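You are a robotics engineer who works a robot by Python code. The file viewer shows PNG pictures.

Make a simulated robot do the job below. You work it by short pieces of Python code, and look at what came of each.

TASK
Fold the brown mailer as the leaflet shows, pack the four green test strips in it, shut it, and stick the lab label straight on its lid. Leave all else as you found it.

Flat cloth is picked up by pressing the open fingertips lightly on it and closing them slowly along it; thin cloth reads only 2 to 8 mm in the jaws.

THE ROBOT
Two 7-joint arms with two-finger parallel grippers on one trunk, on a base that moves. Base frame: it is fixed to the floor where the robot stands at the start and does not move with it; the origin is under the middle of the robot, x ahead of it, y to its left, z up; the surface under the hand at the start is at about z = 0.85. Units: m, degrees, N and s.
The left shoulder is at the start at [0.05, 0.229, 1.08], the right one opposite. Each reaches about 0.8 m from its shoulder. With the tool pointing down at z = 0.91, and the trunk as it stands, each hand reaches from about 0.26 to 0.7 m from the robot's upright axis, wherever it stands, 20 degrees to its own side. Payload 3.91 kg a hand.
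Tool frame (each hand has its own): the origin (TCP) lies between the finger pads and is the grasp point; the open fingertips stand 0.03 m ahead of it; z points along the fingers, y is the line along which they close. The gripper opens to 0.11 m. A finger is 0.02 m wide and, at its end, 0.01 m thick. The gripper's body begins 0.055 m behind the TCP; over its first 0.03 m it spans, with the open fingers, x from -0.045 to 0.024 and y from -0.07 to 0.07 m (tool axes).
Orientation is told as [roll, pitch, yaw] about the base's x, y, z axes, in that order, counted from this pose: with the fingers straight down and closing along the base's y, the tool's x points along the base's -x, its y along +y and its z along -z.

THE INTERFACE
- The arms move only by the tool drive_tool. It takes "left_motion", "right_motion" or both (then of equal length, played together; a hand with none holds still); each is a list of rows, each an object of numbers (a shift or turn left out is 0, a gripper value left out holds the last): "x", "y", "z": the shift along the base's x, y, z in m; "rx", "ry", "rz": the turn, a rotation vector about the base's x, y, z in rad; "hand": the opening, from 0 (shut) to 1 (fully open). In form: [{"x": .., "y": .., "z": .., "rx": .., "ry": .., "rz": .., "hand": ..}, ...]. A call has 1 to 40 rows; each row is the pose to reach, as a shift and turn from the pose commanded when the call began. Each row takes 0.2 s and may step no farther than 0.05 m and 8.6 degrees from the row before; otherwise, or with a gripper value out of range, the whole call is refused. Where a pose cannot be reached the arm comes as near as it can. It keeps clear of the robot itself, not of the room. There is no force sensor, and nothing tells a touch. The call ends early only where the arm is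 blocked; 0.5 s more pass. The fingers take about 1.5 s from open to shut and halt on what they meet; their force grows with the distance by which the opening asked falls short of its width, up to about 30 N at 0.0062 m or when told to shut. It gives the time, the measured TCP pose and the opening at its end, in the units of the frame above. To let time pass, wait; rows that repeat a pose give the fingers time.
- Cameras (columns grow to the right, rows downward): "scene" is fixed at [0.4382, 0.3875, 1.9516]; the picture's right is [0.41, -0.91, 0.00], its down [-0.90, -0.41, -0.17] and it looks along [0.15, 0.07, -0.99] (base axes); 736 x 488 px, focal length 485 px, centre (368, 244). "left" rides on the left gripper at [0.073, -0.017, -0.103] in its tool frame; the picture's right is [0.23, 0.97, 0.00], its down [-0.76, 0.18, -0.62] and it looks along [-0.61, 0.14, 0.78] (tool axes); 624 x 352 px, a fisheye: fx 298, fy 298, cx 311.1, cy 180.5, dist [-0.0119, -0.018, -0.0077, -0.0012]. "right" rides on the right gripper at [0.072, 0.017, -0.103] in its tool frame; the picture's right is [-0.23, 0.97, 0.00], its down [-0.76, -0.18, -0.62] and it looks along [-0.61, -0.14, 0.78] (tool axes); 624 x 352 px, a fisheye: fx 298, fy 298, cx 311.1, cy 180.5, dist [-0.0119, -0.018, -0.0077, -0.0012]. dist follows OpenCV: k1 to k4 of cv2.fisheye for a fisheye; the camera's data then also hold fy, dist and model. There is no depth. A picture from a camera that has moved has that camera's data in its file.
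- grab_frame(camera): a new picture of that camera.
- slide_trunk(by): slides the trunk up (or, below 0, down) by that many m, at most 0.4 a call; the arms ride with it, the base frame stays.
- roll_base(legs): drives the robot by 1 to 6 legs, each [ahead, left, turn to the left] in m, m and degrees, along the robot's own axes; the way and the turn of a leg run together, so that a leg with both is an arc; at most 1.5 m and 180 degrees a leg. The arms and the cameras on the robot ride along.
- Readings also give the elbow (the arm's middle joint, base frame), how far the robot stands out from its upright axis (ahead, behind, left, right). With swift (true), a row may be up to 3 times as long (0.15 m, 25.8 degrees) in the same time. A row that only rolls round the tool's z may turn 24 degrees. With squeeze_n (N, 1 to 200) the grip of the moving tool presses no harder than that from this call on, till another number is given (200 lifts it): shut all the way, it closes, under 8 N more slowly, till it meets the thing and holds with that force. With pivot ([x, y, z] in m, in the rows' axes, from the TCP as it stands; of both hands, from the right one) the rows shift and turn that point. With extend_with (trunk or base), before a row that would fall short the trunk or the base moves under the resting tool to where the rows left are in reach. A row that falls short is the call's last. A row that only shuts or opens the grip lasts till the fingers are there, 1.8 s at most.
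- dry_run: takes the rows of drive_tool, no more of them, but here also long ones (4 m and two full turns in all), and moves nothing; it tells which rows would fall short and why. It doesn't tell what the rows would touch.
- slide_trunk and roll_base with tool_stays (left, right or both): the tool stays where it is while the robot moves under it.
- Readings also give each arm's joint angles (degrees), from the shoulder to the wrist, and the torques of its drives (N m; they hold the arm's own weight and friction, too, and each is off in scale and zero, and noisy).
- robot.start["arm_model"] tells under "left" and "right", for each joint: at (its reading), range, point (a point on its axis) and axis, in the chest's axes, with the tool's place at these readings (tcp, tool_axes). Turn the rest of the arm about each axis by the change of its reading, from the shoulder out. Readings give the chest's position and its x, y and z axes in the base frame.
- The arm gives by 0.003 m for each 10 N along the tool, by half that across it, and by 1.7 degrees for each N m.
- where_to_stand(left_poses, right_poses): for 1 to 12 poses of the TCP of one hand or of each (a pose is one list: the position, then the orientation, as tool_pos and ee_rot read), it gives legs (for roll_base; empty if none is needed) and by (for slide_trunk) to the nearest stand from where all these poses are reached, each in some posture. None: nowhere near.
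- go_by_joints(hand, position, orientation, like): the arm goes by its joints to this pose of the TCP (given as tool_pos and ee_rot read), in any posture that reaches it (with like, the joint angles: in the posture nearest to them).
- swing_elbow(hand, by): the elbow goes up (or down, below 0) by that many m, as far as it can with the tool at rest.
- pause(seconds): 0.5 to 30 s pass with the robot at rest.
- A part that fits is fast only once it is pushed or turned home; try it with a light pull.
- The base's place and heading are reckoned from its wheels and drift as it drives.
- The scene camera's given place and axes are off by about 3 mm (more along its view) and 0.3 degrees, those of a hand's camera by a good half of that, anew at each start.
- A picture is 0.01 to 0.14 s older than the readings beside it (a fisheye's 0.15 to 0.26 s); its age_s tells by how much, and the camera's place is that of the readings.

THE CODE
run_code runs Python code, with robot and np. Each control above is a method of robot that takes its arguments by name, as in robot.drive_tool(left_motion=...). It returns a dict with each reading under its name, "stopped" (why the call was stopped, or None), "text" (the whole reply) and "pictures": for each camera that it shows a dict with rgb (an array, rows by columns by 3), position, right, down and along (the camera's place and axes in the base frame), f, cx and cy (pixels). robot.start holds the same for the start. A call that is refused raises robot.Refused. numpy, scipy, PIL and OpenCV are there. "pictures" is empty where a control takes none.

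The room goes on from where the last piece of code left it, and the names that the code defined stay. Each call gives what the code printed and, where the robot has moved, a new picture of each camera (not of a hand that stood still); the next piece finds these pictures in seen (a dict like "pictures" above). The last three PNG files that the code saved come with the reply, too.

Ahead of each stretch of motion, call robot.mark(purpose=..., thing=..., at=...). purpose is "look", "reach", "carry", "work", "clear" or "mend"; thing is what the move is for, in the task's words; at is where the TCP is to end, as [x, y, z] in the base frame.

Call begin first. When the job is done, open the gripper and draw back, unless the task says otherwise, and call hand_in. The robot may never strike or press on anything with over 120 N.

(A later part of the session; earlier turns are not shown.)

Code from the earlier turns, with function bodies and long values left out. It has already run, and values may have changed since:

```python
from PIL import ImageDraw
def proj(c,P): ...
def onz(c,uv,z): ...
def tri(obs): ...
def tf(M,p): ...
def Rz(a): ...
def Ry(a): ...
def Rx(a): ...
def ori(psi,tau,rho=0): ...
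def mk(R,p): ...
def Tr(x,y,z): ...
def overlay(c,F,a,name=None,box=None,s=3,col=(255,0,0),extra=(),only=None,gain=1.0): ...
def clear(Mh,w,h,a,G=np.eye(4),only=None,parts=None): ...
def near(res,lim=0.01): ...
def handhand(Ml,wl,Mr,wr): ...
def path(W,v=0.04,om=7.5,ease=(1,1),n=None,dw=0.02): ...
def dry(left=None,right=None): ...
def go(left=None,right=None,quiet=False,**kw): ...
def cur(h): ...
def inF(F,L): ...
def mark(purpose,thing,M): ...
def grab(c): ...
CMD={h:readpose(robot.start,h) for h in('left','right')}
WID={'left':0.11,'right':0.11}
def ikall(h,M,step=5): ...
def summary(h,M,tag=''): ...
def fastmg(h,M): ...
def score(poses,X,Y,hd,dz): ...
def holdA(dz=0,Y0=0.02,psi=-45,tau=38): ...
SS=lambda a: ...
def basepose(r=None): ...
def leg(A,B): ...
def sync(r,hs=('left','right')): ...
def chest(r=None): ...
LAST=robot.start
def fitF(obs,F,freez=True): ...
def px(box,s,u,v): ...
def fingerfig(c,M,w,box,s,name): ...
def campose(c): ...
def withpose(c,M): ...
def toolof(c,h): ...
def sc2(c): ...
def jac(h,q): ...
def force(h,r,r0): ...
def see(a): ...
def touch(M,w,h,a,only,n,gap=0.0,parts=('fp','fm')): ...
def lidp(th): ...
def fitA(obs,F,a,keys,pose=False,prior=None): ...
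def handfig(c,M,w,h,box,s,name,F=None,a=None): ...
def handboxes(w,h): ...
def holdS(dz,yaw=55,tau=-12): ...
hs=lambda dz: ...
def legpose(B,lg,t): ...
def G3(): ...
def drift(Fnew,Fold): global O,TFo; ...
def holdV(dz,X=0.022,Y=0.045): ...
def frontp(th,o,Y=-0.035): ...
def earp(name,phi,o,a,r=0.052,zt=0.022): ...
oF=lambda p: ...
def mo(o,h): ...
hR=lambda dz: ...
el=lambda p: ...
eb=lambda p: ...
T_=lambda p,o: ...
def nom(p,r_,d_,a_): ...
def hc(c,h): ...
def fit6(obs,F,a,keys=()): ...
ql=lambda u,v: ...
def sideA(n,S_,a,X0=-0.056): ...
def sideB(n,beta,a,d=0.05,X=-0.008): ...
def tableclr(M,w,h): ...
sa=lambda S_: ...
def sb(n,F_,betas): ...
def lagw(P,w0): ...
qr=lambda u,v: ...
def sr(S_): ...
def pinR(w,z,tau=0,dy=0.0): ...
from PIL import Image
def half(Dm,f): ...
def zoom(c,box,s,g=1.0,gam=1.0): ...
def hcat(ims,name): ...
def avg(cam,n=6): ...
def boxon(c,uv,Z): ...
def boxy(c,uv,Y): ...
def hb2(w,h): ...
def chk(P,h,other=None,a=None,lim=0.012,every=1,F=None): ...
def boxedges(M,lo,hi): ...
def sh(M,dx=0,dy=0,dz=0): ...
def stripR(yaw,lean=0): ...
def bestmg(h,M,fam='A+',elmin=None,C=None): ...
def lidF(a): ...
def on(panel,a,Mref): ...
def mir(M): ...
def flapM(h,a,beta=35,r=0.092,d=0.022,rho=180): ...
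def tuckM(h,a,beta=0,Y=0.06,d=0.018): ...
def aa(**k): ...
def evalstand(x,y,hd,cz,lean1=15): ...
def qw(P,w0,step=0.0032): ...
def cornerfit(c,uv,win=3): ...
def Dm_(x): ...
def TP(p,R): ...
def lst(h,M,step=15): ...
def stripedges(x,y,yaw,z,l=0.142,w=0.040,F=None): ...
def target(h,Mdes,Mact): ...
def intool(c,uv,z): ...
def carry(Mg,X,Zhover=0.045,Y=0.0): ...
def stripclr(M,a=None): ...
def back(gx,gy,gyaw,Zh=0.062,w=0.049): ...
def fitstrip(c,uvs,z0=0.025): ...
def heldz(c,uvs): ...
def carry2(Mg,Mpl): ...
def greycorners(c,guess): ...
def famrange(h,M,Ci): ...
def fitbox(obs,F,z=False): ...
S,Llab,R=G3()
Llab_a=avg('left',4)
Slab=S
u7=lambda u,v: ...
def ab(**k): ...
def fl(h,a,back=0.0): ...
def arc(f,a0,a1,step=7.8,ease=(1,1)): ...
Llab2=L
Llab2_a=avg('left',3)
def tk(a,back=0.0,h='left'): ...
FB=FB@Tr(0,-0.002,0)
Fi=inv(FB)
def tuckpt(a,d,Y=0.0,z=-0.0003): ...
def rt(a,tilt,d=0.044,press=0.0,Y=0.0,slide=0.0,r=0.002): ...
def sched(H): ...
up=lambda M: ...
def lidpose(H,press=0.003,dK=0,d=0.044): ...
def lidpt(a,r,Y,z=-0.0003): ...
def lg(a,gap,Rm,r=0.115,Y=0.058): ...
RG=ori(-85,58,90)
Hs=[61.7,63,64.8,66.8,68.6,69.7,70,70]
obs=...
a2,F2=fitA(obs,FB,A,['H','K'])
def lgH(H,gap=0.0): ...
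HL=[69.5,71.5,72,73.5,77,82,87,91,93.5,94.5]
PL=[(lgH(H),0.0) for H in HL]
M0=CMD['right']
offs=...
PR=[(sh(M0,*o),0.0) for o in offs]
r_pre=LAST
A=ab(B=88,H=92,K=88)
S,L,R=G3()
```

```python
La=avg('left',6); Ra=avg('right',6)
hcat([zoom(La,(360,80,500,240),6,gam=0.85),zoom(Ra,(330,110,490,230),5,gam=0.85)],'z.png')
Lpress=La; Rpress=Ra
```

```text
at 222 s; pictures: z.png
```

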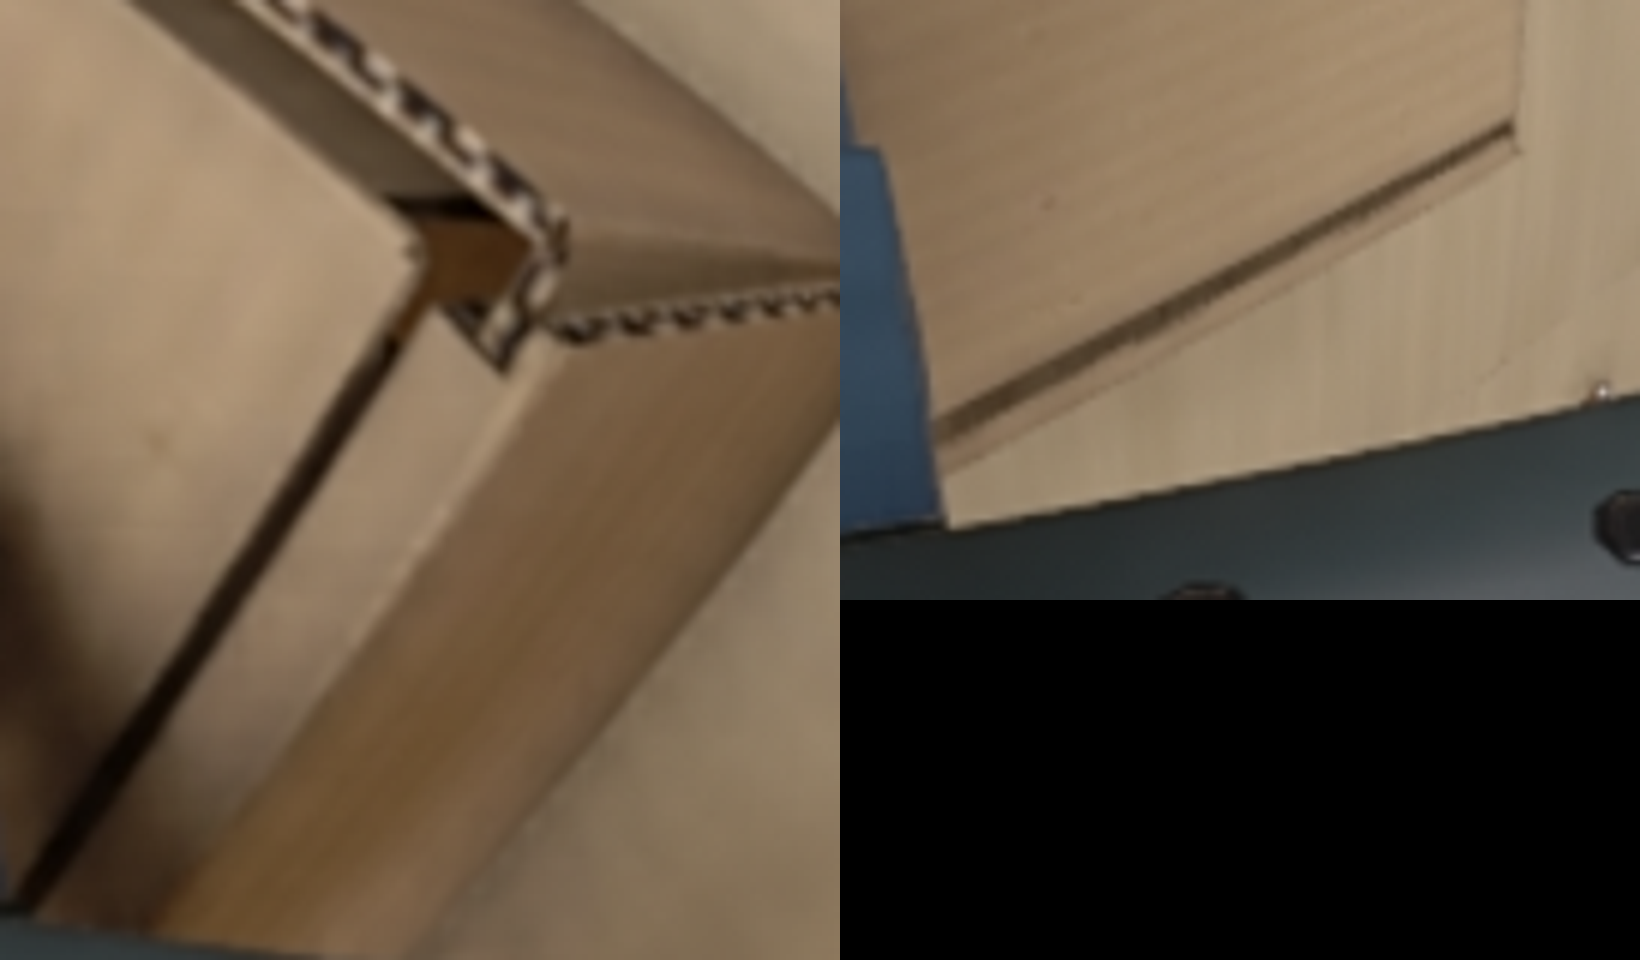

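```python
r_a=LAST
M=sh(CMD['left'],dz=-0.005)
mark('work','lid of the mailer',M)
go([(sh(CMD['left'],dz=-0.003),0.0),(M,0.0)],None)
Ra=avg('right',6); La=avg('left',6)
S,L,R=G3()
print(Fi@L['tool']); print(force('left',LAST,r_a), force('left',LAST,r_pre))
hcat([zoom(Rpress,(260,0,420,220),4,gam=0.85),zoom(Ra,(260,0,420,220),4,gam=0.85)],'z.png')
hcat([zoom(Lpress,(360,80,500,240),5,gam=0.85),zoom(La,(360,80,500,240),5,gam=0.85)],'z2.png')
Rpress2=Ra; Lpress2=La
```

```text
t=222.8 stopped=None
 left err mm [-0.5 -0.2  7.5] 1.0deg open 0.0001 q [  52   45  -63   94  -67   51 -152] tq [ 7.8  3.3  2.3  1.1 -0.7  0.6  0.1]
 right err mm [-0.1 -3.1  1.2] 0.3deg open 0.0000 q [ 111   14 -114  118 -107   71   19] tq [12.3 -0.9  7.8 -2.3 -0.4  0.2  0.4]
[[-0.9962 -0.0398  0.0761 -0.0354]
 [-0.0857  0.5163 -0.8522  0.0831]
 [-0.0053 -0.8555 -0.5179  0.0964]
 [ 0.      0.      0.      1.    ]]
[ 0.7433  0.8118 -7.4443] [ -1.62     0.4752 -11.0913]
at 223 s; pictures: scene, z.png, z2.png
```

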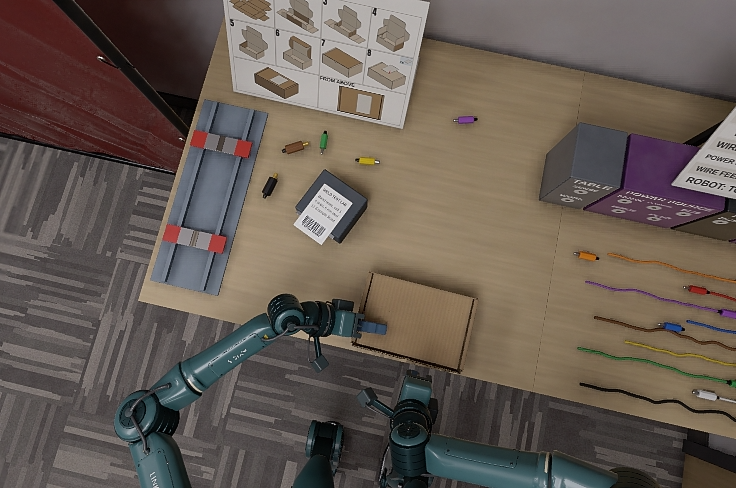

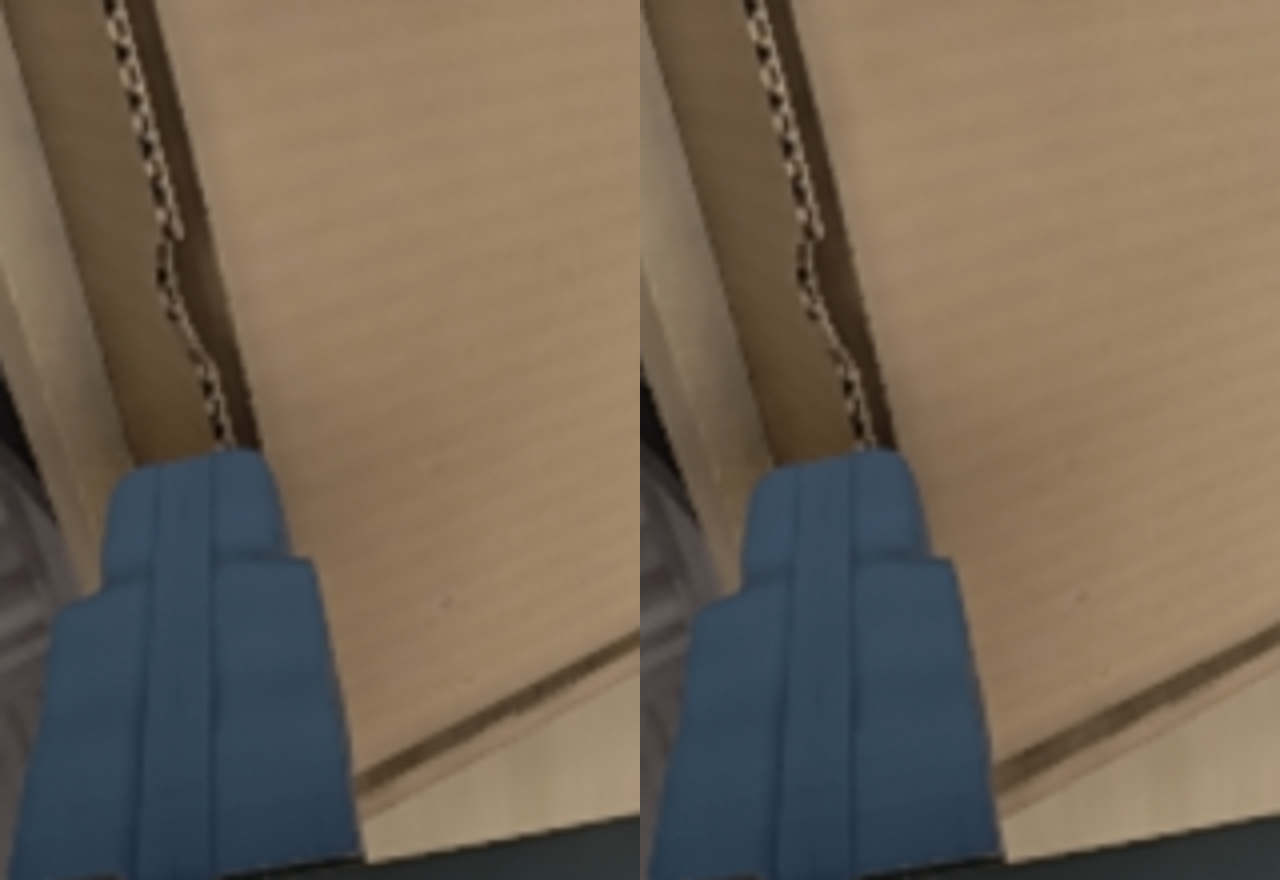

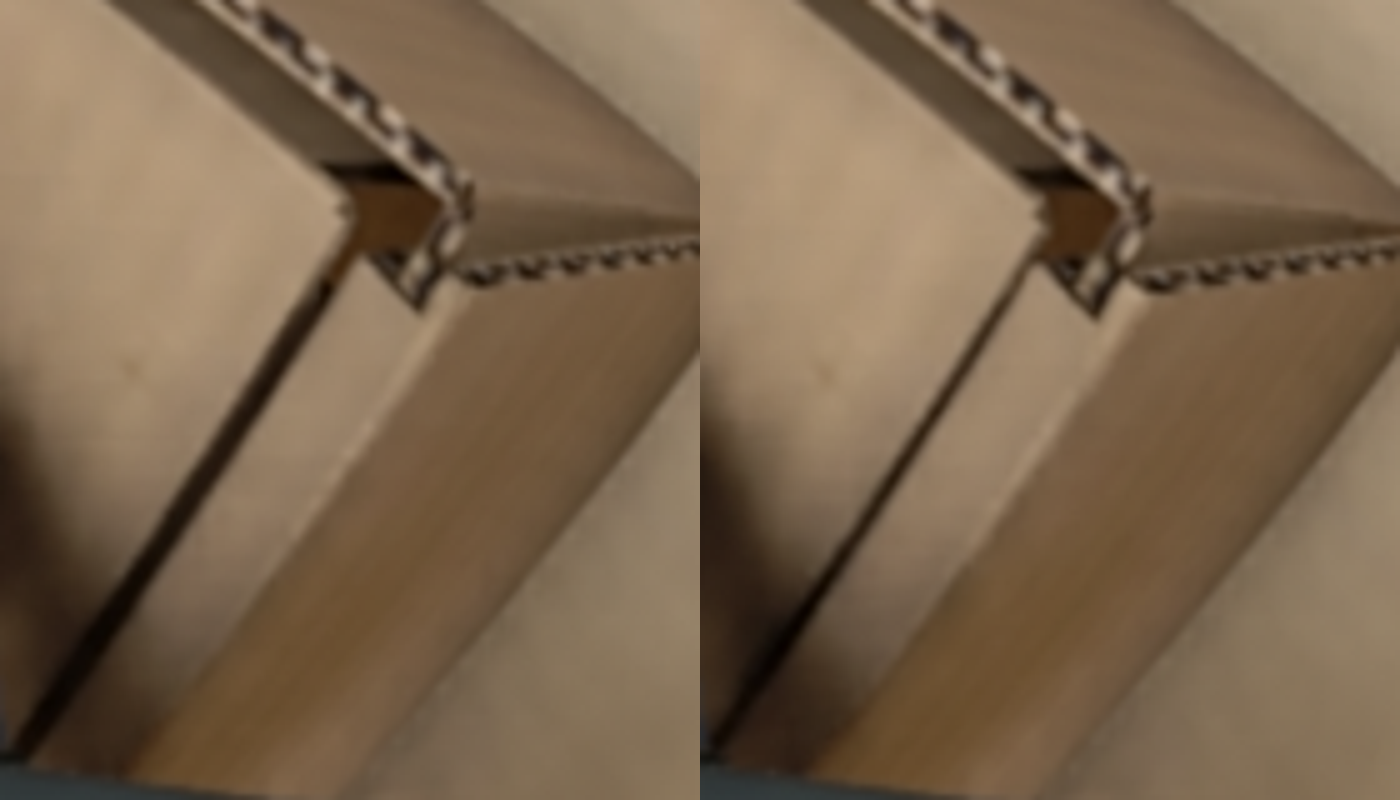

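```python
Sa=avg('scene',12)
hcat([zoom(Sa,(280,160,380,260),10)],'z.png')
hcat([zoom(Llab_a,(40,60,220,220),4.5),zoom(Llab2_a,(100,0,260,160),4.5)],'z2.png')
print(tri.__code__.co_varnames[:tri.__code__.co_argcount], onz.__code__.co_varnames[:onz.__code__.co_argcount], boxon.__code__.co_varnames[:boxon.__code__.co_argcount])
print(Sa['position'],Slab['position'],Llab['position'],Llab2['position'])
print(Fi@Llab['tool']); print(Fi@Llab2['tool'])
```

```text
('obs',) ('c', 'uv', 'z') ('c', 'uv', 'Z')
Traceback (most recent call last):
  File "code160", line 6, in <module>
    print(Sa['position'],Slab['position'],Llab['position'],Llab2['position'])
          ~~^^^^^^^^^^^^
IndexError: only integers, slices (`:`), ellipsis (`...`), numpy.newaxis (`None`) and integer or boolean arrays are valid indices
at 223 s; pictures: z.png, z2.png
```

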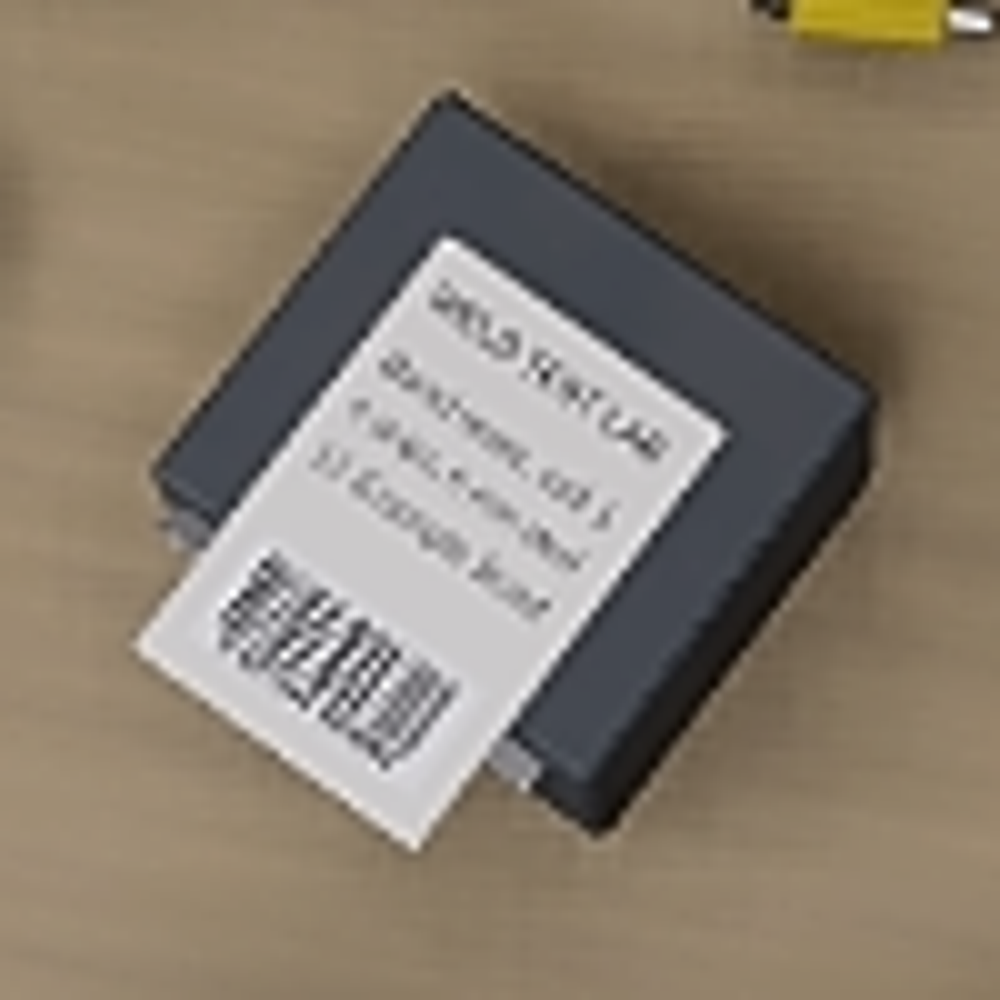

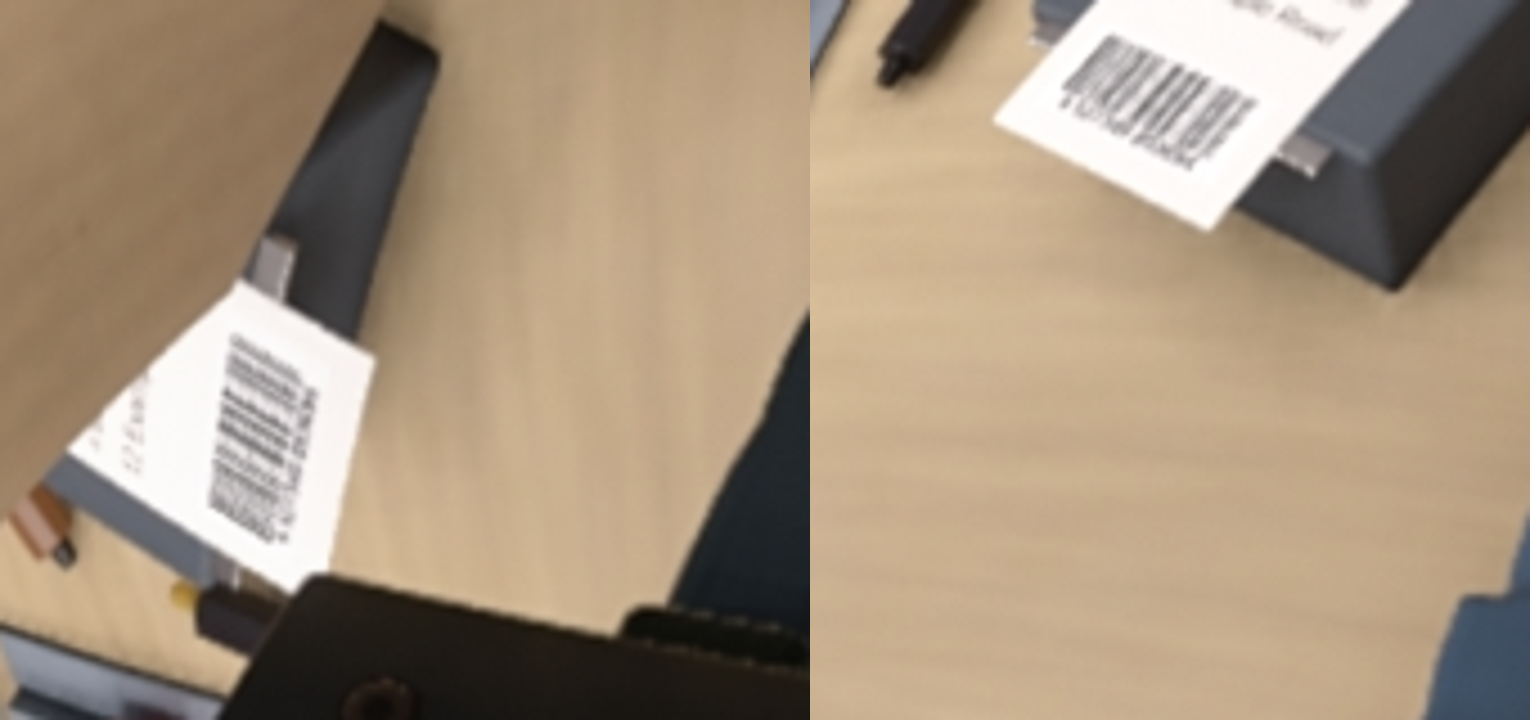

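```python
print(S['position'],Slab['position'],Llab['position'],Llab2['position'])
B_=lambda p: tf(Fi,np.atleast_2d(p))[0]
def px(u,v,box,s): return (box[0]+u/s-0.5, box[1]+v/s-0.5)
sb=(280,160)
cBL,cBR,cFR,cFL=px(447,232,sb,10),px(732,430,sb,10),px(415,853,sb,10),px(132,648,sb,10)
l1FR=px(377,358,(40,60),4.5); l2FL=px(993-810,122,(100,0),4.5); l2FR=px(1210-810,232,(100,0),4.5)
for nm,obs in [('FR all',[(S,cFR),(Llab,l1FR),(Llab2,l2FR)]),('FR LL',[(Llab,l1FR),(Llab2,l2FR)]),('FR S L1',[(S,cFR),(Llab,l1FR)]),('FR S L2',[(S,cFR),(Llab2,l2FR)]),('FL',[(S,cFL),(Llab2,l2FL)])]:
    r=tri(obs); print(nm,B_(r[0]) if isinstance(r,tuple) else B_(r), r[1:] if isinstance(r,tuple) else '')
for Z in (0.07,0.075):
    C=np.array([boxon(S,c,Z) for c in (cBL,cBR,cFR,cFL)])
    print(C,[round(np.linalg.norm(C[i]-C[(i+1)%4]),4) for i in range(4)], np.degrees(np.arctan2(*(C[0]+C[1]-C[2]-C[3])[[1,0]])))
# dispenser top corners & lip
for nm,(u,v) in dict(dBL=(450,90),dBR=(875,395),dFR=(585,790),dFL=(150,470),lipR=(530,790),lipL=(168,540)).items():
    print(nm,boxon(S,px(u,v,sb,10),0.073))
print('base FR',boxon(S,px(603,838,sb,10),0.0),boxon(Llab2,px(1393-810,293,(100,0),4.5),0.0),boxon(Llab,px(440,58,(40,60),4.5),0.0))
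r=tri([(S,px(530,790,sb,10)),(Llab,px(297,243,(40,60),4.5)),(Llab2,px(1312-810,177,(100,0),4.5))]); print('lip',B_(r[0]) if isinstance(r,tuple) else B_(r))
print(Fi@Llab['tool']); print(Fi@Llab2['tool'])
```

```text
[0.4288 0.3914 1.9524] [0.4288 0.3914 1.9524] [0.445  0.3955 1.1118] [0.4304 0.4258 1.1905]
FR all [0.111  0.2326 0.0722] ([0.9631553332036273, 0.8731868027425271, 1.4628813768214093],)
FR LL [0.1095 0.2326 0.0735] ([0.5773434079828144, 0.5144831472796331],)
FR S L1 [0.1114 0.232  0.073 ] ([0.6286280436815253, 1.4752156647532795],)
FR S L2 [0.1118 0.2329 0.0698] ([0.7845704801091773, 1.6316310074126108],)
FL [0.1407 0.3041 0.07  ] ([1.1036494842335351, 2.109200193821989],)
[[0.2491 0.2588 0.07  ]
 [0.2198 0.187  0.07  ]
 [0.1128 0.2315 0.07  ]
 [0.1425 0.3025 0.07  ]] [np.float64(0.0775), np.float64(0.1159), np.float64(0.0769), np.float64(0.1152)] -22.427232552823376
[[0.2477 0.258  0.075 ]
 [0.2186 0.1866 0.075 ]
 [0.1121 0.2309 0.075 ]
 [0.1416 0.3015 0.075 ]] [np.float64(0.0771), np.float64(0.1153), np.float64(0.0765), np.float64(0.1147)] -22.427232552823305
dBL [0.28   0.2656 0.073 ]
dBR [0.2339 0.1582 0.073 ]
dFR [0.1342 0.1988 0.073 ]
dFL [0.1812 0.3082 0.073 ]
lipR [0.1314 0.2104 0.073 ]
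lipL [0.167  0.3004 0.073 ]
base FR [ 0.1361  0.1996 -0.    ] [0.1331 0.203  0.    ] [0.1346 0.2019 0.    ]
lip [0.1308 0.2132 0.0676]
[[ 0.0089 -1.     -0.0066 -0.0335]
 [-0.9999 -0.0087 -0.0012  0.1639]
 [ 0.0012  0.0066 -1.      0.1612]
 [ 0.      0.      0.      1.    ]]
[[ 0.7259 -0.0138  0.6877 -0.0075]
 [-0.0152 -1.     -0.0039  0.1111]
 [ 0.6876 -0.0077 -0.726   0.2189]
 [ 0.      0.      0.      1.    ]]
at 223 s; pictures: none, as the robot has not moved
```

```python
import io,contextlib,re,cv2
hcat([zoom(Sa,(328,75,396,127),18)],'z.png')
def mg(M,h='left'):
    f=io.StringIO()
    with contextlib.redirect_stdout(f): chk([(M,0.0)],h,a=A,lim=-1)
    m=re.search(r'mg\s+(\S+)',f.getvalue())
    return m.group(1) if m else f.getvalue()
LAB=Tr(0.1793,0.2454,0.072)@Rz(-22.4)   # label centre frame, x toward its far end
print(tf(LAB,np.array([[-0.057,-0.038,0],[-0.057,0.038,0],[0.057,0.038,0]])))
def grip(gam,yl,depth=0.017,rho=90,tau=90):
    Rm=ori(-gam,tau,rho)
    return mk(Rm,np.array([-0.057+depth,yl,0])-Rm@np.array([0,0,0.03]))
def placed(pitch,dz=0.0):
    return Tr(0.057,-0.019,0.075+dz)@Ry(pitch)@Tr(-0.057,0,0)
print(placed(9))
for rho in (90,-90):
  for gam,yl in[(0,0),(15,0.005),(25,0.01),(35,0.015),(45,0.02)]:
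    G=grip(gam,yl,rho=rho)
    row=[]
    for dz in(0,0.1,0.2):
        row.append((mg(sh(FB@LAB@G,dz=dz)),mg(sh(FB@LAB@G@Tr(0,0,-0.05),dz=dz)),mg(sh(FB@placed(10)@G,dz=dz)),mg(sh(FB@placed(10)@G@Tr(0,0,-0.04),dz=dz))))
    print(rho,gam,row)
```

```text
Traceback (most recent call last):
  File "code162", line 9, in <module>
    LAB=Tr(0.1793,0.2454,0.072)@Rz(-22.4)   # label centre frame, x toward its far end
        ~~~~~~~~~~~~~~~~~~~~~~~^~~~~~~~~~
ValueError: matmul: Input operand 1 has a mismatch in its core dimension 0, with gufunc signature (n?,k),(k,m?)->(n?,m?) (size 3 is different from 4)
at 223 s; pictures: z.png
```

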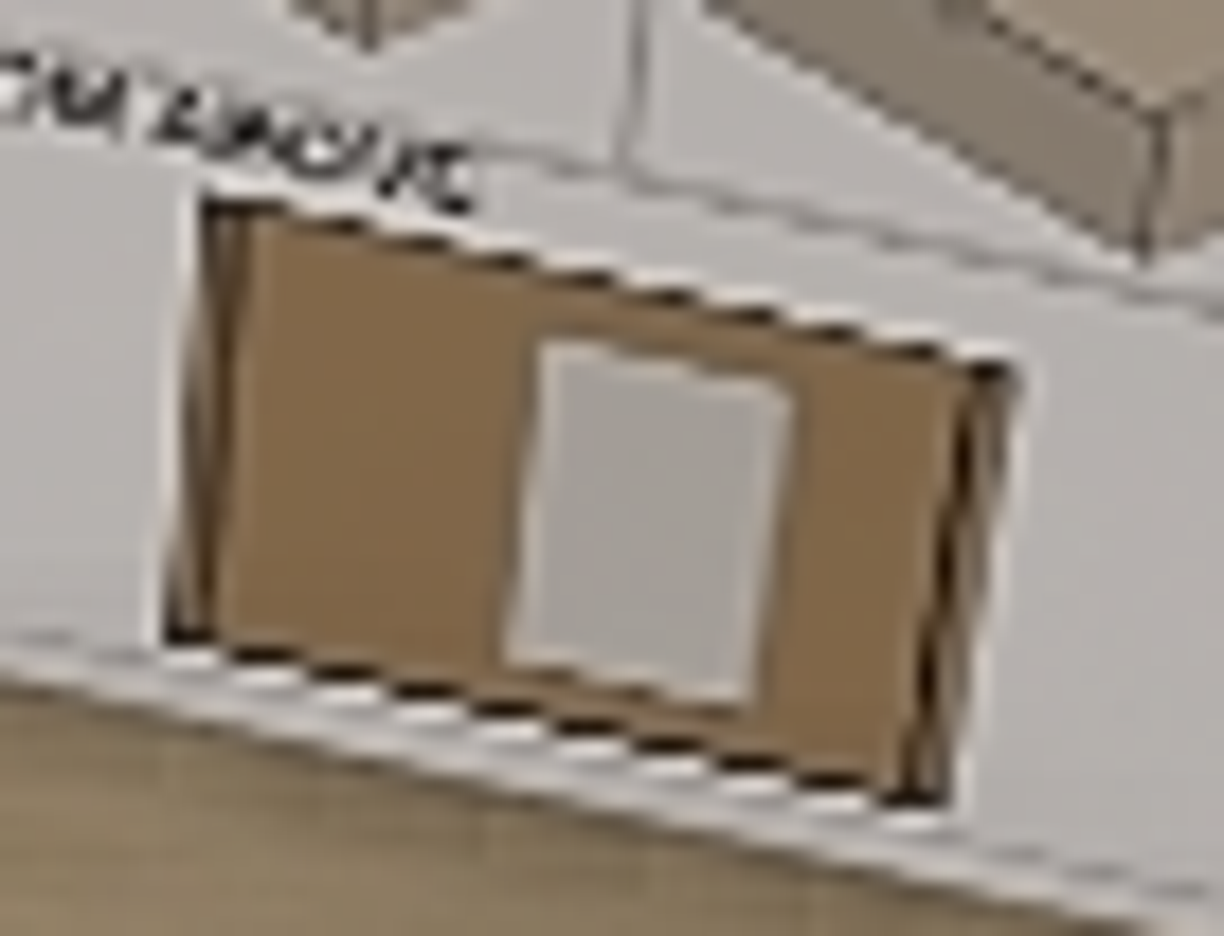

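```python
src=np.float32([[203,197],[1013,368],[945,806],[168,642]]); dst=np.float32([[0.078,0.118],[0.078,-0.118],[-0.078,-0.118],[-0.078,0.118]])
Hm=cv2.getPerspectiveTransform(src,dst)
lc=cv2.perspectiveTransform(np.float32([[[533,335],[797,388],[752,710],[500,660]]]),Hm)[0]; print(lc,lc.mean(0))
R4=lambda Rm: mk(Rm,np.zeros(3))
LAB=Tr(0.1793,0.2454,0.072)@R4(Rz(-22.4))   # label centre frame, x toward its far end
print(tf(LAB,np.array([[-0.057,-0.038,0],[-0.057,0.038,0],[0.057,0.038,0]])))
def grip(gam,yl,depth=0.017,rho=90,tau=90):
    Rm=ori(-gam,tau,rho)
    return mk(Rm,np.array([-0.057+depth,yl,0])-Rm@np.array([0,0,0.03]))
def placed(pitch,dz=0.0):
    return Tr(0.057,-0.019,0.075+dz)@R4(Ry(pitch))@Tr(-0.057,0,0)
print(placed(9))
for rho in (90,-90):
  for gam,yl in[(0,0),(15,0.005),(25,0.01),(35,0.015),(45,0.02)]:
    G=grip(gam,yl,rho=rho)
    row=[]
    for dz in(0,0.1,0.2):
        row.append((mg(sh(FB@LAB@G,dz=dz)),mg(sh(FB@LAB@G@Tr(0,0,-0.05),dz=dz)),mg(sh(FB@placed(10)@G,dz=dz)),mg(sh(FB@placed(10)@G@Tr(0,0,-0.04),dz=dz))))
    print(rho,gam,row)
```

```text
[[ 0.0553  0.0197]
 [ 0.0562 -0.0576]
 [-0.0582 -0.0572]
 [-0.0594  0.0189]] [-0.0015 -0.019 ]
[[0.1121 0.232  0.072 ]
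 [0.1411 0.3023 0.072 ]
 [0.2465 0.2588 0.072 ]]
[[ 0.9877  0.      0.1564  0.0007]
 [ 0.      1.      0.     -0.019 ]
 [-0.1564  0.      0.9877  0.0839]
 [ 0.      0.      0.      1.    ]]
90 0 [('61', '58', '33', '29'), ('54', '44', '24', '19'), ('41', '37', '15', '10')]
90 15 [('45', '46', '25', '21'), ('40', '40', '12', '10'), ('34', '36', '7', '5')]
90 25 [('30', '36', '18', '18'), ('32', '32', '-10', '2'), ('23', '23', '-10', '-10')]
90 35 [('-10', '-10', '22', '19'), ('20', '19', '6', '7'), ('12', '12', '-10', '1')]
90 45 [('-10', '-10', '29', '23'), ('-10', '-10', '18', '11'), ('8', '6', '13', '6')]
-90 0 [('61', '58', '21', '23'), ('54', '44', '24', '19'), ('41', '37', '15', '10')]
-90 15 [('46', '54', '25', '21'), ('62', '60', '12', '10'), ('60', '53', '7', '5')]
-90 25 [('30', '37', '15', '17'), ('49', '54', '-10', '2'), ('57', '62', '-10', '-10')]
-90 35 [('-10', '-10', '21', '19'), ('30', '32', '6', '7'), ('41', '43', '-10', '1')]
-90 45 [('-10', '-10', '29', '23'), ('-10', '-10', '18', '11'), ('15', '10', '13', '6')]
at 223 s; pictures: none, as the robot has not moved
```

```python
M0=CMD['left']
PL=[(sh(M0,0,0.0,0.007),0.0),(sh(M0,0,0.004,0.018),0.0),(sh(M0,0.001,0.012,0.03),0.0)]
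mark('clear','lid of the mailer',PL[-1][0])
go(PL,None)
Ra=avg('right',6); La=avg('left',6)
S,L,R=G3()
hcat([zoom(Rpress2,(280,0,480,220),3,gam=0.85),zoom(Ra,(280,0,480,220),3,gam=0.85),zoom(Rpress,(280,0,480,220),3,gam=0.85)],'z.png')
hcat([zoom(La,(300,40,520,240),5,gam=0.85)],'z2.png')
```

```text
t=223.8 stopped=None
 left err mm [-1.6 -0.7  1.4] 0.3deg open 0.0001 q [  54   48  -62   96  -66   53 -149] tq [13.4  2.4  6.4  3.1  0.6 -0.3  0.1]
 right err mm [-1.1 -1.5  1. ] 0.3deg open 0.0000 q [ 111   13 -114  118 -106   70   19] tq [12.6 -0.1  8.  -2.  -0.4  0.2  0.4]
at 224 s; pictures: scene, left, z.png, z2.png
```

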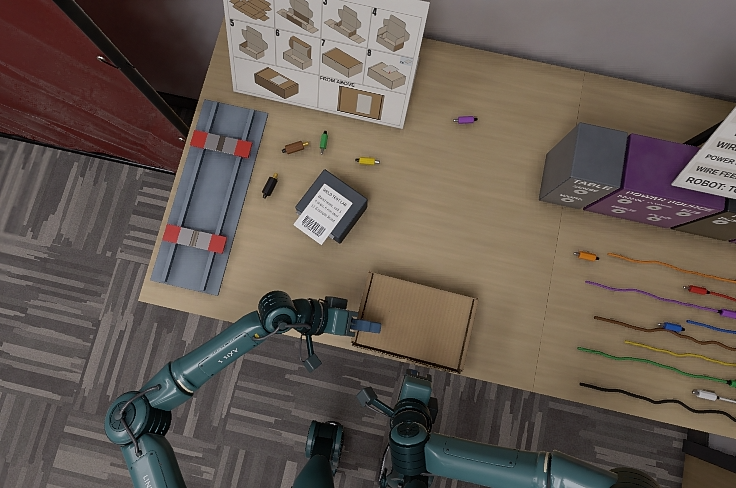

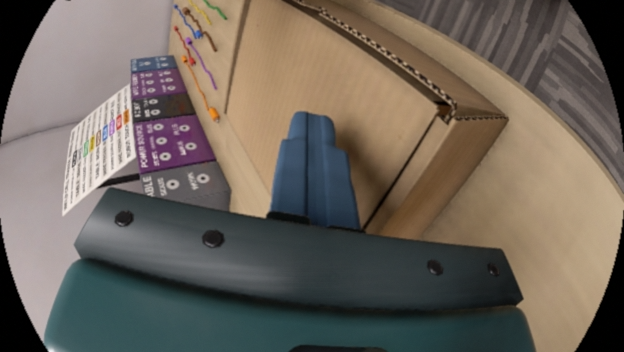

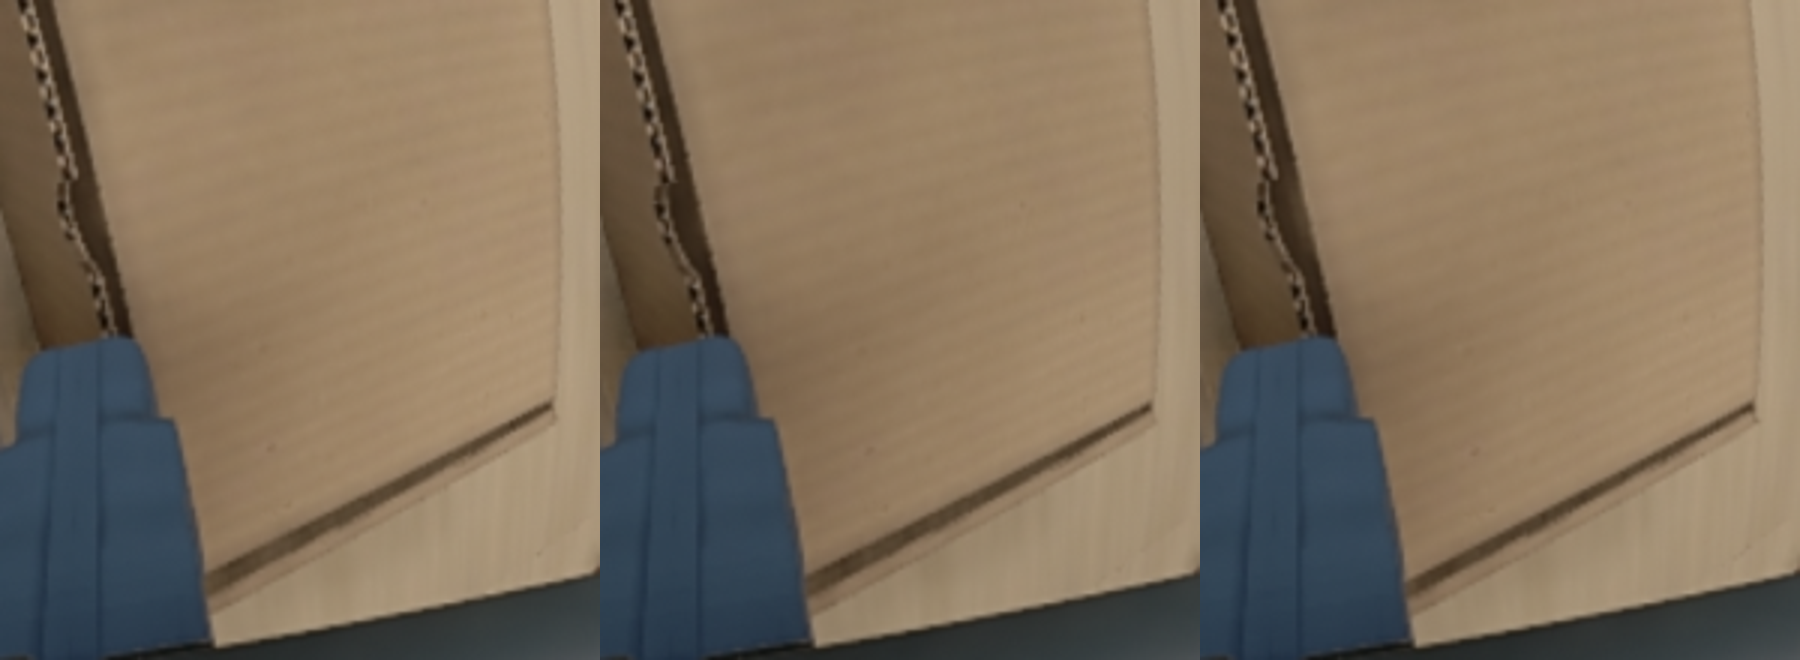

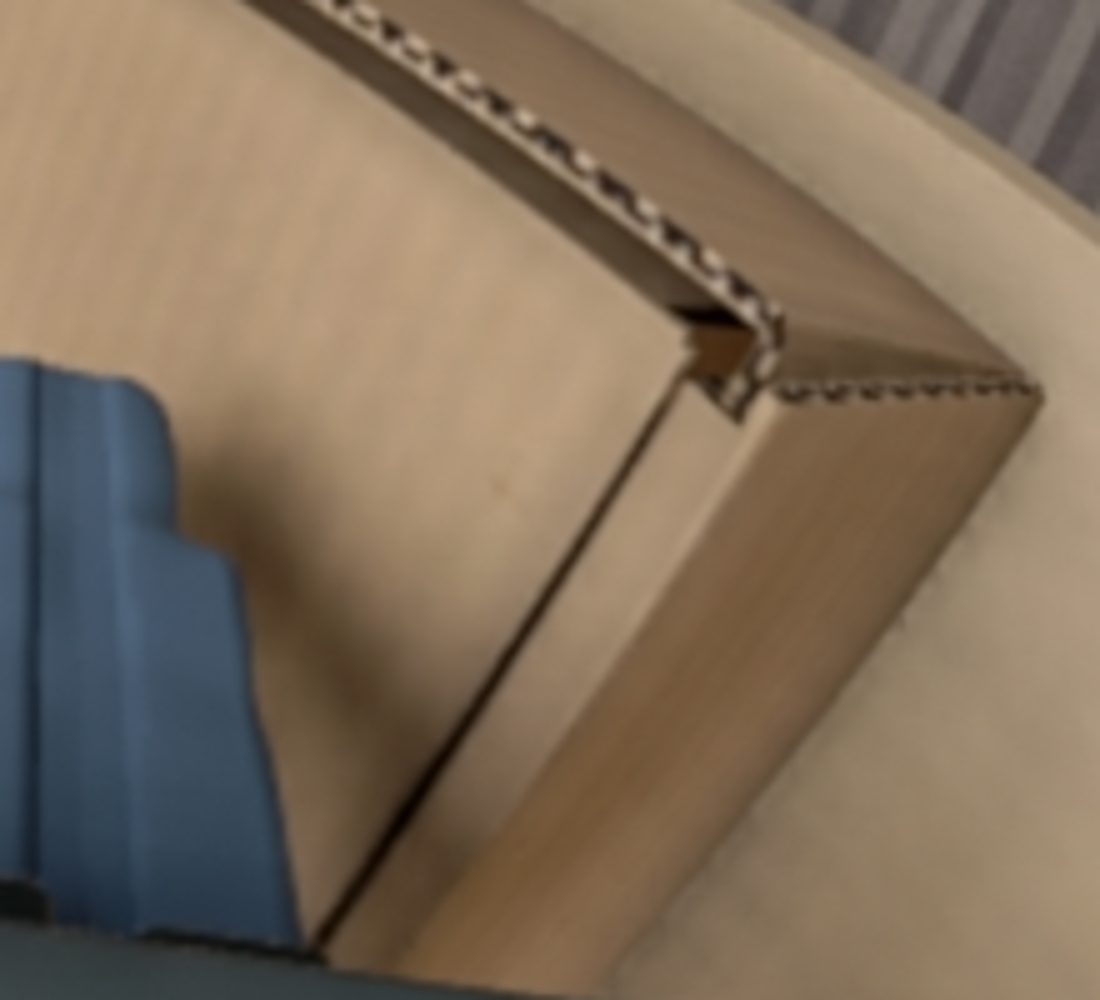

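```python
A=ab(B=88,H=92.8,K=87)
G=grip(0,0,depth=0.018,rho=90,tau=87.5)
Mg=FB@LAB@G
Mpre=Mg@Tr(0,0,-0.034)
def BP(p,Rm): return FB@mk(Rm,np.array(p)-Rm@np.array([0,0,0.03]))
W=[cur('left'),(BP((0.01,0.16,0.125),ori(-58,72,90)),0.012),(BP((0.07,0.275,0.095),ori(-28,85,90)),0.028),(Mpre,0.028)]
PL=qw(path(W,v=0.042),WID['left'])
RS=ori(0,0,0)
W=[cur('right'),(BP((-0.05,-0.06,0.15),ori(0,12,-50)),0.0),(BP((0.04,-0.10,0.15),RS),0.0)]
PR=path(W,v=0.042,n=len(PL))
print(len(PL),len(PR))
print(dry(PL,PR))
chk(PL,'left',other=PR,a=A,lim=0.03)
chk(PR,'right',a=A,lim=0.03,every=2)
# rest of the sequence
Mup=FB@Tr(-0.005,0,0.035)@LAB@G
Mmid=FB@Tr(0.02,0.12,0.125)@R4(Rz(-10))@G
Mov=FB@placed(6,0.025)@G
Mpl=FB@placed(10,0.0)@G
P2=path([(Mpre,0.028),(Mg,0.028)])+path([(Mg,0),(Mup,0),(Mmid,0),(Mov,0),(Mpl,0)])+path([(Mpl,0),(Mpl@Tr(0,0,-0.05),0)])
print(len(P2)); print(dry((PL+P2)[1::2],None))
chk(P2,'left',a=A,lim=0.03)
```

```text
11 11
every row is in reach
 0 tip [-0.028  0.08   0.109] w 0.000 {'fp/lid': 25.9} mg 29 hh (0.0732, 'cam/cam')
 1 tip [-0.019  0.1    0.116] w 0.004 {'fp/inL': 29.0, 'fp/topL': 29.0} mg 30 hh (0.0976, 'cam/cam')
 2 tip [-0.009  0.121  0.121] w 0.004 {} mg 31 hh (0.121, 'cam/cam')
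 3 tip [0.002 0.144 0.124] w 0.010 {} mg 32 hh (0.1449, 'cam/cam')
 4 tip [0.014 0.169 0.125] w 0.013 {} mg 33 hh (0.1702, 'cam/cam')
 5 tip [0.026 0.199 0.123] w 0.017 {} mg 32 hh (0.2017, 'cam/cam')
 6 tip [0.039 0.229 0.117] w 0.022 {} mg 38 hh (0.2369, 'cam/cam')
 7 tip [0.052 0.257 0.108] w 0.028 {} mg 46 hh (0.2716, 'cam/cam')
 8 tip [0.068 0.274 0.097] w 0.028 {} mg 49 hh (0.2977, 'cam/body')
 9 tip [0.095 0.275 0.082] w 0.028 {} mg 55 hh (0.2963, 'cam/body')
10 tip [0.112 0.273 0.073] w 0.028 {} mg 59 hh (0.296, 'cam/body')
 0 tip [-0.098 -0.018  0.123] w 0.000 {} mg 27
 2 tip [-0.077 -0.04   0.141] w 0.000 {} mg 33
 4 tip [-0.049 -0.061  0.15 ] w 0.000 {} mg 36
 6 tip [-0.017 -0.078  0.15 ] w 0.000 {} mg 34
 8 tip [ 0.017 -0.092  0.15 ] w 0.000 {} mg 32
10 tip [ 0.04 -0.1   0.15] w 0.000 {} mg 32
19
every row is in reach
 0 tip [0.121 0.27  0.073] w 0.028 {} mg 61
 1 tip [0.135 0.263 0.072] w 0.028 {} mg 64
 2 tip [0.143 0.26  0.072] w 0.028 {} mg 63
 3 tip [0.142 0.26  0.09 ] w 0.000 {} mg 63
 4 tip [0.121 0.254 0.113] w 0.000 {} mg 54
 5 tip [0.09  0.237 0.118] w 0.000 {} mg 44
 6 tip [0.06  0.217 0.121] w 0.000 {} mg 36
 7 tip [0.032 0.195 0.123] w 0.000 {} mg 29
 8 tip [0.006 0.17  0.125] w 0.000 {} mg 23
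 9 tip [-0.014  0.141  0.125] w 0.000 {'body/outL': 29.6, 'body/front': 29.6, 'body/eFL': 29.7} mg 20
10 tip [-0.022  0.106  0.125] w 0.000 {'body/front': 27.8, 'body/eFL': 27.9, 'body/outL': 30.0} mg 20
11 tip [-0.028  0.071  0.123] w 0.000 {} mg 22
12 tip [-0.033  0.035  0.121] w 0.000 {} mg 25
13 tip [-0.037  0.     0.117] w 0.000 {} mg 30
14 tip [-0.038 -0.019  0.106] w 0.000 {'rp/lid': 21.5, 'fp/lid': 22.1, 'rp/front': 22.5, 'rp/tuck': 22.7, 'fp/tuck': 27.6} mg 32
15 tip [-0.038 -0.019  0.092] w 0.000 {'fp/lid': 7.7, 'rp/lid': 8.3, 'rp/tuck': 10.0, 'rp/front': 10.3, 'fp/tuck': 15.8, 'fm/lid': 17.4, 'fp/front': 21.6, 'rm/lid': 22.4, 'rm/tuck': 24.5, 'rm/front': 24.8, 'fm/tuck': 25.3, 'fm/front': 29.5} mg 29
16 tip [-0.051 -0.019  0.095] w 0.000 {'rp/front': 10.3, 'fp/lid': 10.8, 'rp/tuck': 12.4, 'rp/lid': 12.4, 'fp/tuck': 14.5, 'fp/front': 15.0, 'fm/lid': 20.6, 'fm/tuck': 24.5, 'rm/front': 24.8, 'fm/front': 24.9, 'rm/tuck': 25.6, 'rm/lid': 25.6} mg 30
17 tip [-0.074 -0.019  0.1  ] w 0.000 {'fp/front': 14.8, 'fp/lid': 17.1, 'fp/tuck': 17.1, 'rp/front': 23.2, 'fm/front': 24.8, 'fm/lid': 26.1, 'fm/tuck': 26.1} mg 29
18 tip [-0.086 -0.019  0.102] w 0.000 {'fp/front': 18.8, 'fp/lid': 25.7, 'fp/tuck': 25.7, 'fm/front': 27.4} mg 27
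at 224 s; pictures: scene
```

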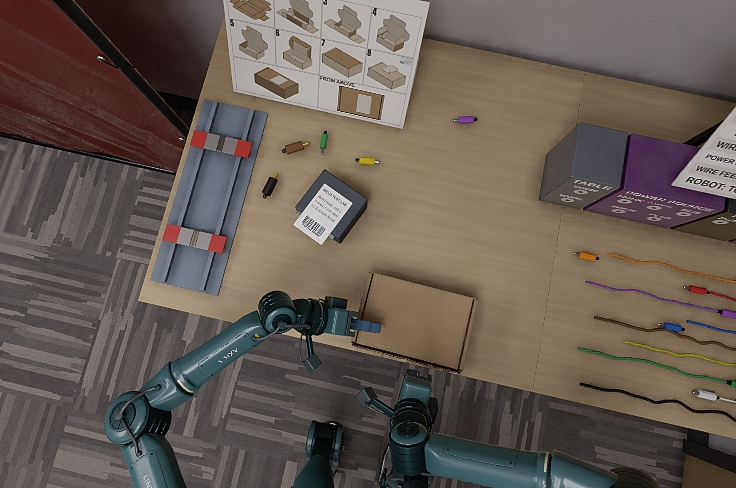

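```python
mark('reach','lab label',Mpre)
go(PL,PR)
S,L,R=G3()
def labedges(Lm):
    c=tf(Lm,np.array([[-0.057,-0.038,0],[-0.057,0.038,0],[0.057,0.038,0],[0.057,-0.038,0]]))
    return [(c[i],c[(i+1)%4]) for i in range(4)]
from PIL import Image, ImageDraw
def drawl(c,segs,box,s,name,img=None):
    im=Image.fromarray(np.clip(c['rgb'] if img is None else img,0,255).astype(np.uint8)).crop(box)
    im=im.resize((int(im.width*s),int(im.height*s)),Image.BICUBIC)
    d=ImageDraw.Draw(im)
    for p,q in segs:
        pts=proj(c,tf(FB,np.linspace(p,q,20)))
        d.line([((u+0.5-box[0])*s,(v+0.5-box[1])*s) for u,v in pts],fill=(255,0,0),width=1)
    im.save(name)
drawl(L,labedges(LAB),(200,0,440,220),4.5,'l.png')
overlay(R,FB,A,'r.png',(0,0,624,352),2)
print(Fi@L['tool']); print(Fi@CMD['left']); print(LAST['left_elbow'])
```

```text
Traceback (most recent call last):
  File "code166", line 3, in <module>
    go(PL,PR)
    ~~^^^^^^^
Refused: row 2 steps farther than a row can; nothing moved
at 224 s; pictures: scene
```

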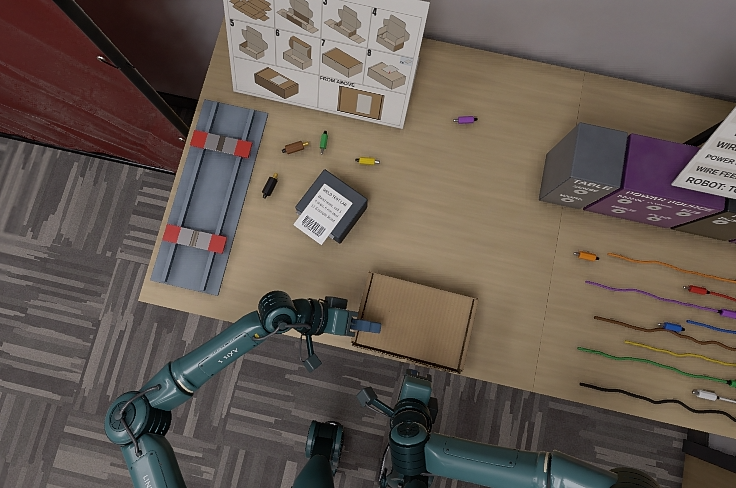

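```python
WL=[cur('left'),(BP((0.01,0.16,0.125),ori(-58,72,90)),0.012),(BP((0.07,0.275,0.095),ori(-28,85,90)),0.028),(Mpre,0.028)]
WR=[cur('right'),(BP((-0.05,-0.06,0.15),ori(0,12,-50)),0.0),(BP((0.04,-0.10,0.15),RS),0.0)]
n=max(len(path(WL,v=0.042)),len(path(WR,v=0.042)))
PL=qw(path(WL,v=0.042,n=n),WID['left']); PR=path(WR,v=0.042,n=n)
print(n,dry(PL,PR))
mark('reach','lab label',Mpre)
go(PL,PR)
S,L,R=G3()
def labedges(Lm):
    c=tf(Lm,np.array([[-0.057,-0.038,0],[-0.057,0.038,0],[0.057,0.038,0],[0.057,-0.038,0]]))
    return [(c[i],c[(i+1)%4]) for i in range(4)]
from PIL import Image, ImageDraw
def drawl(c,segs,box,s,name,img=None):
    im=Image.fromarray(np.clip(c['rgb'] if img is None else img,0,255).astype(np.uint8)).crop(box)
    im=im.resize((int(im.width*s),int(im.height*s)),Image.BICUBIC)
    d=ImageDraw.Draw(im)
    for p,q in segs:
        pts=proj(c,tf(FB,np.linspace(p,q,20)))
        d.line([((u+0.5-box[0])*s,(v+0.5-box[1])*s) for u,v in pts],fill=(255,0,0),width=1)
    im.save(name)
drawl(L,labedges(LAB),(200,0,440,220),4.5,'l.png')
overlay(R,FB,A,'r.png',(0,0,624,352),2)
print(Fi@L['tool']); print(Fi@CMD['left']); print(LAST['left_elbow'])
```

```text
14 every row is in reach
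t=227.0 stopped=None
 left err mm [0.2 0.1 1.8] 0.3deg open 0.0280 q [  14   34  -15   85  -69   14 -165] tq [10.2  6.1  4.   6.5  0.1 -0.2  0.1]
 right err mm [-1.2 -1.8 -0.2] 0.4deg open 0.0000 q [ 103   19 -106   70  -74   83 -131] tq [17.2 -0.8  8.1 -3.  -0.1  0.2  0.3]
[[-0.3833 -0.0341  0.923   0.0855]
 [-0.9236  0.0166 -0.383   0.2854]
 [-0.0023 -0.9994 -0.0378  0.0767]
 [ 0.      0.      0.      1.    ]]
[[-0.3811 -0.0403  0.9237  0.0841]
 [-0.9245  0.0166 -0.3807  0.2846]
 [-0.     -0.999  -0.0436  0.0748]
 [ 0.      0.      0.      1.    ]]
[0.0272, 0.6208, 0.9456]
at 227 s; pictures: scene, right, left, l.png, r.png
```

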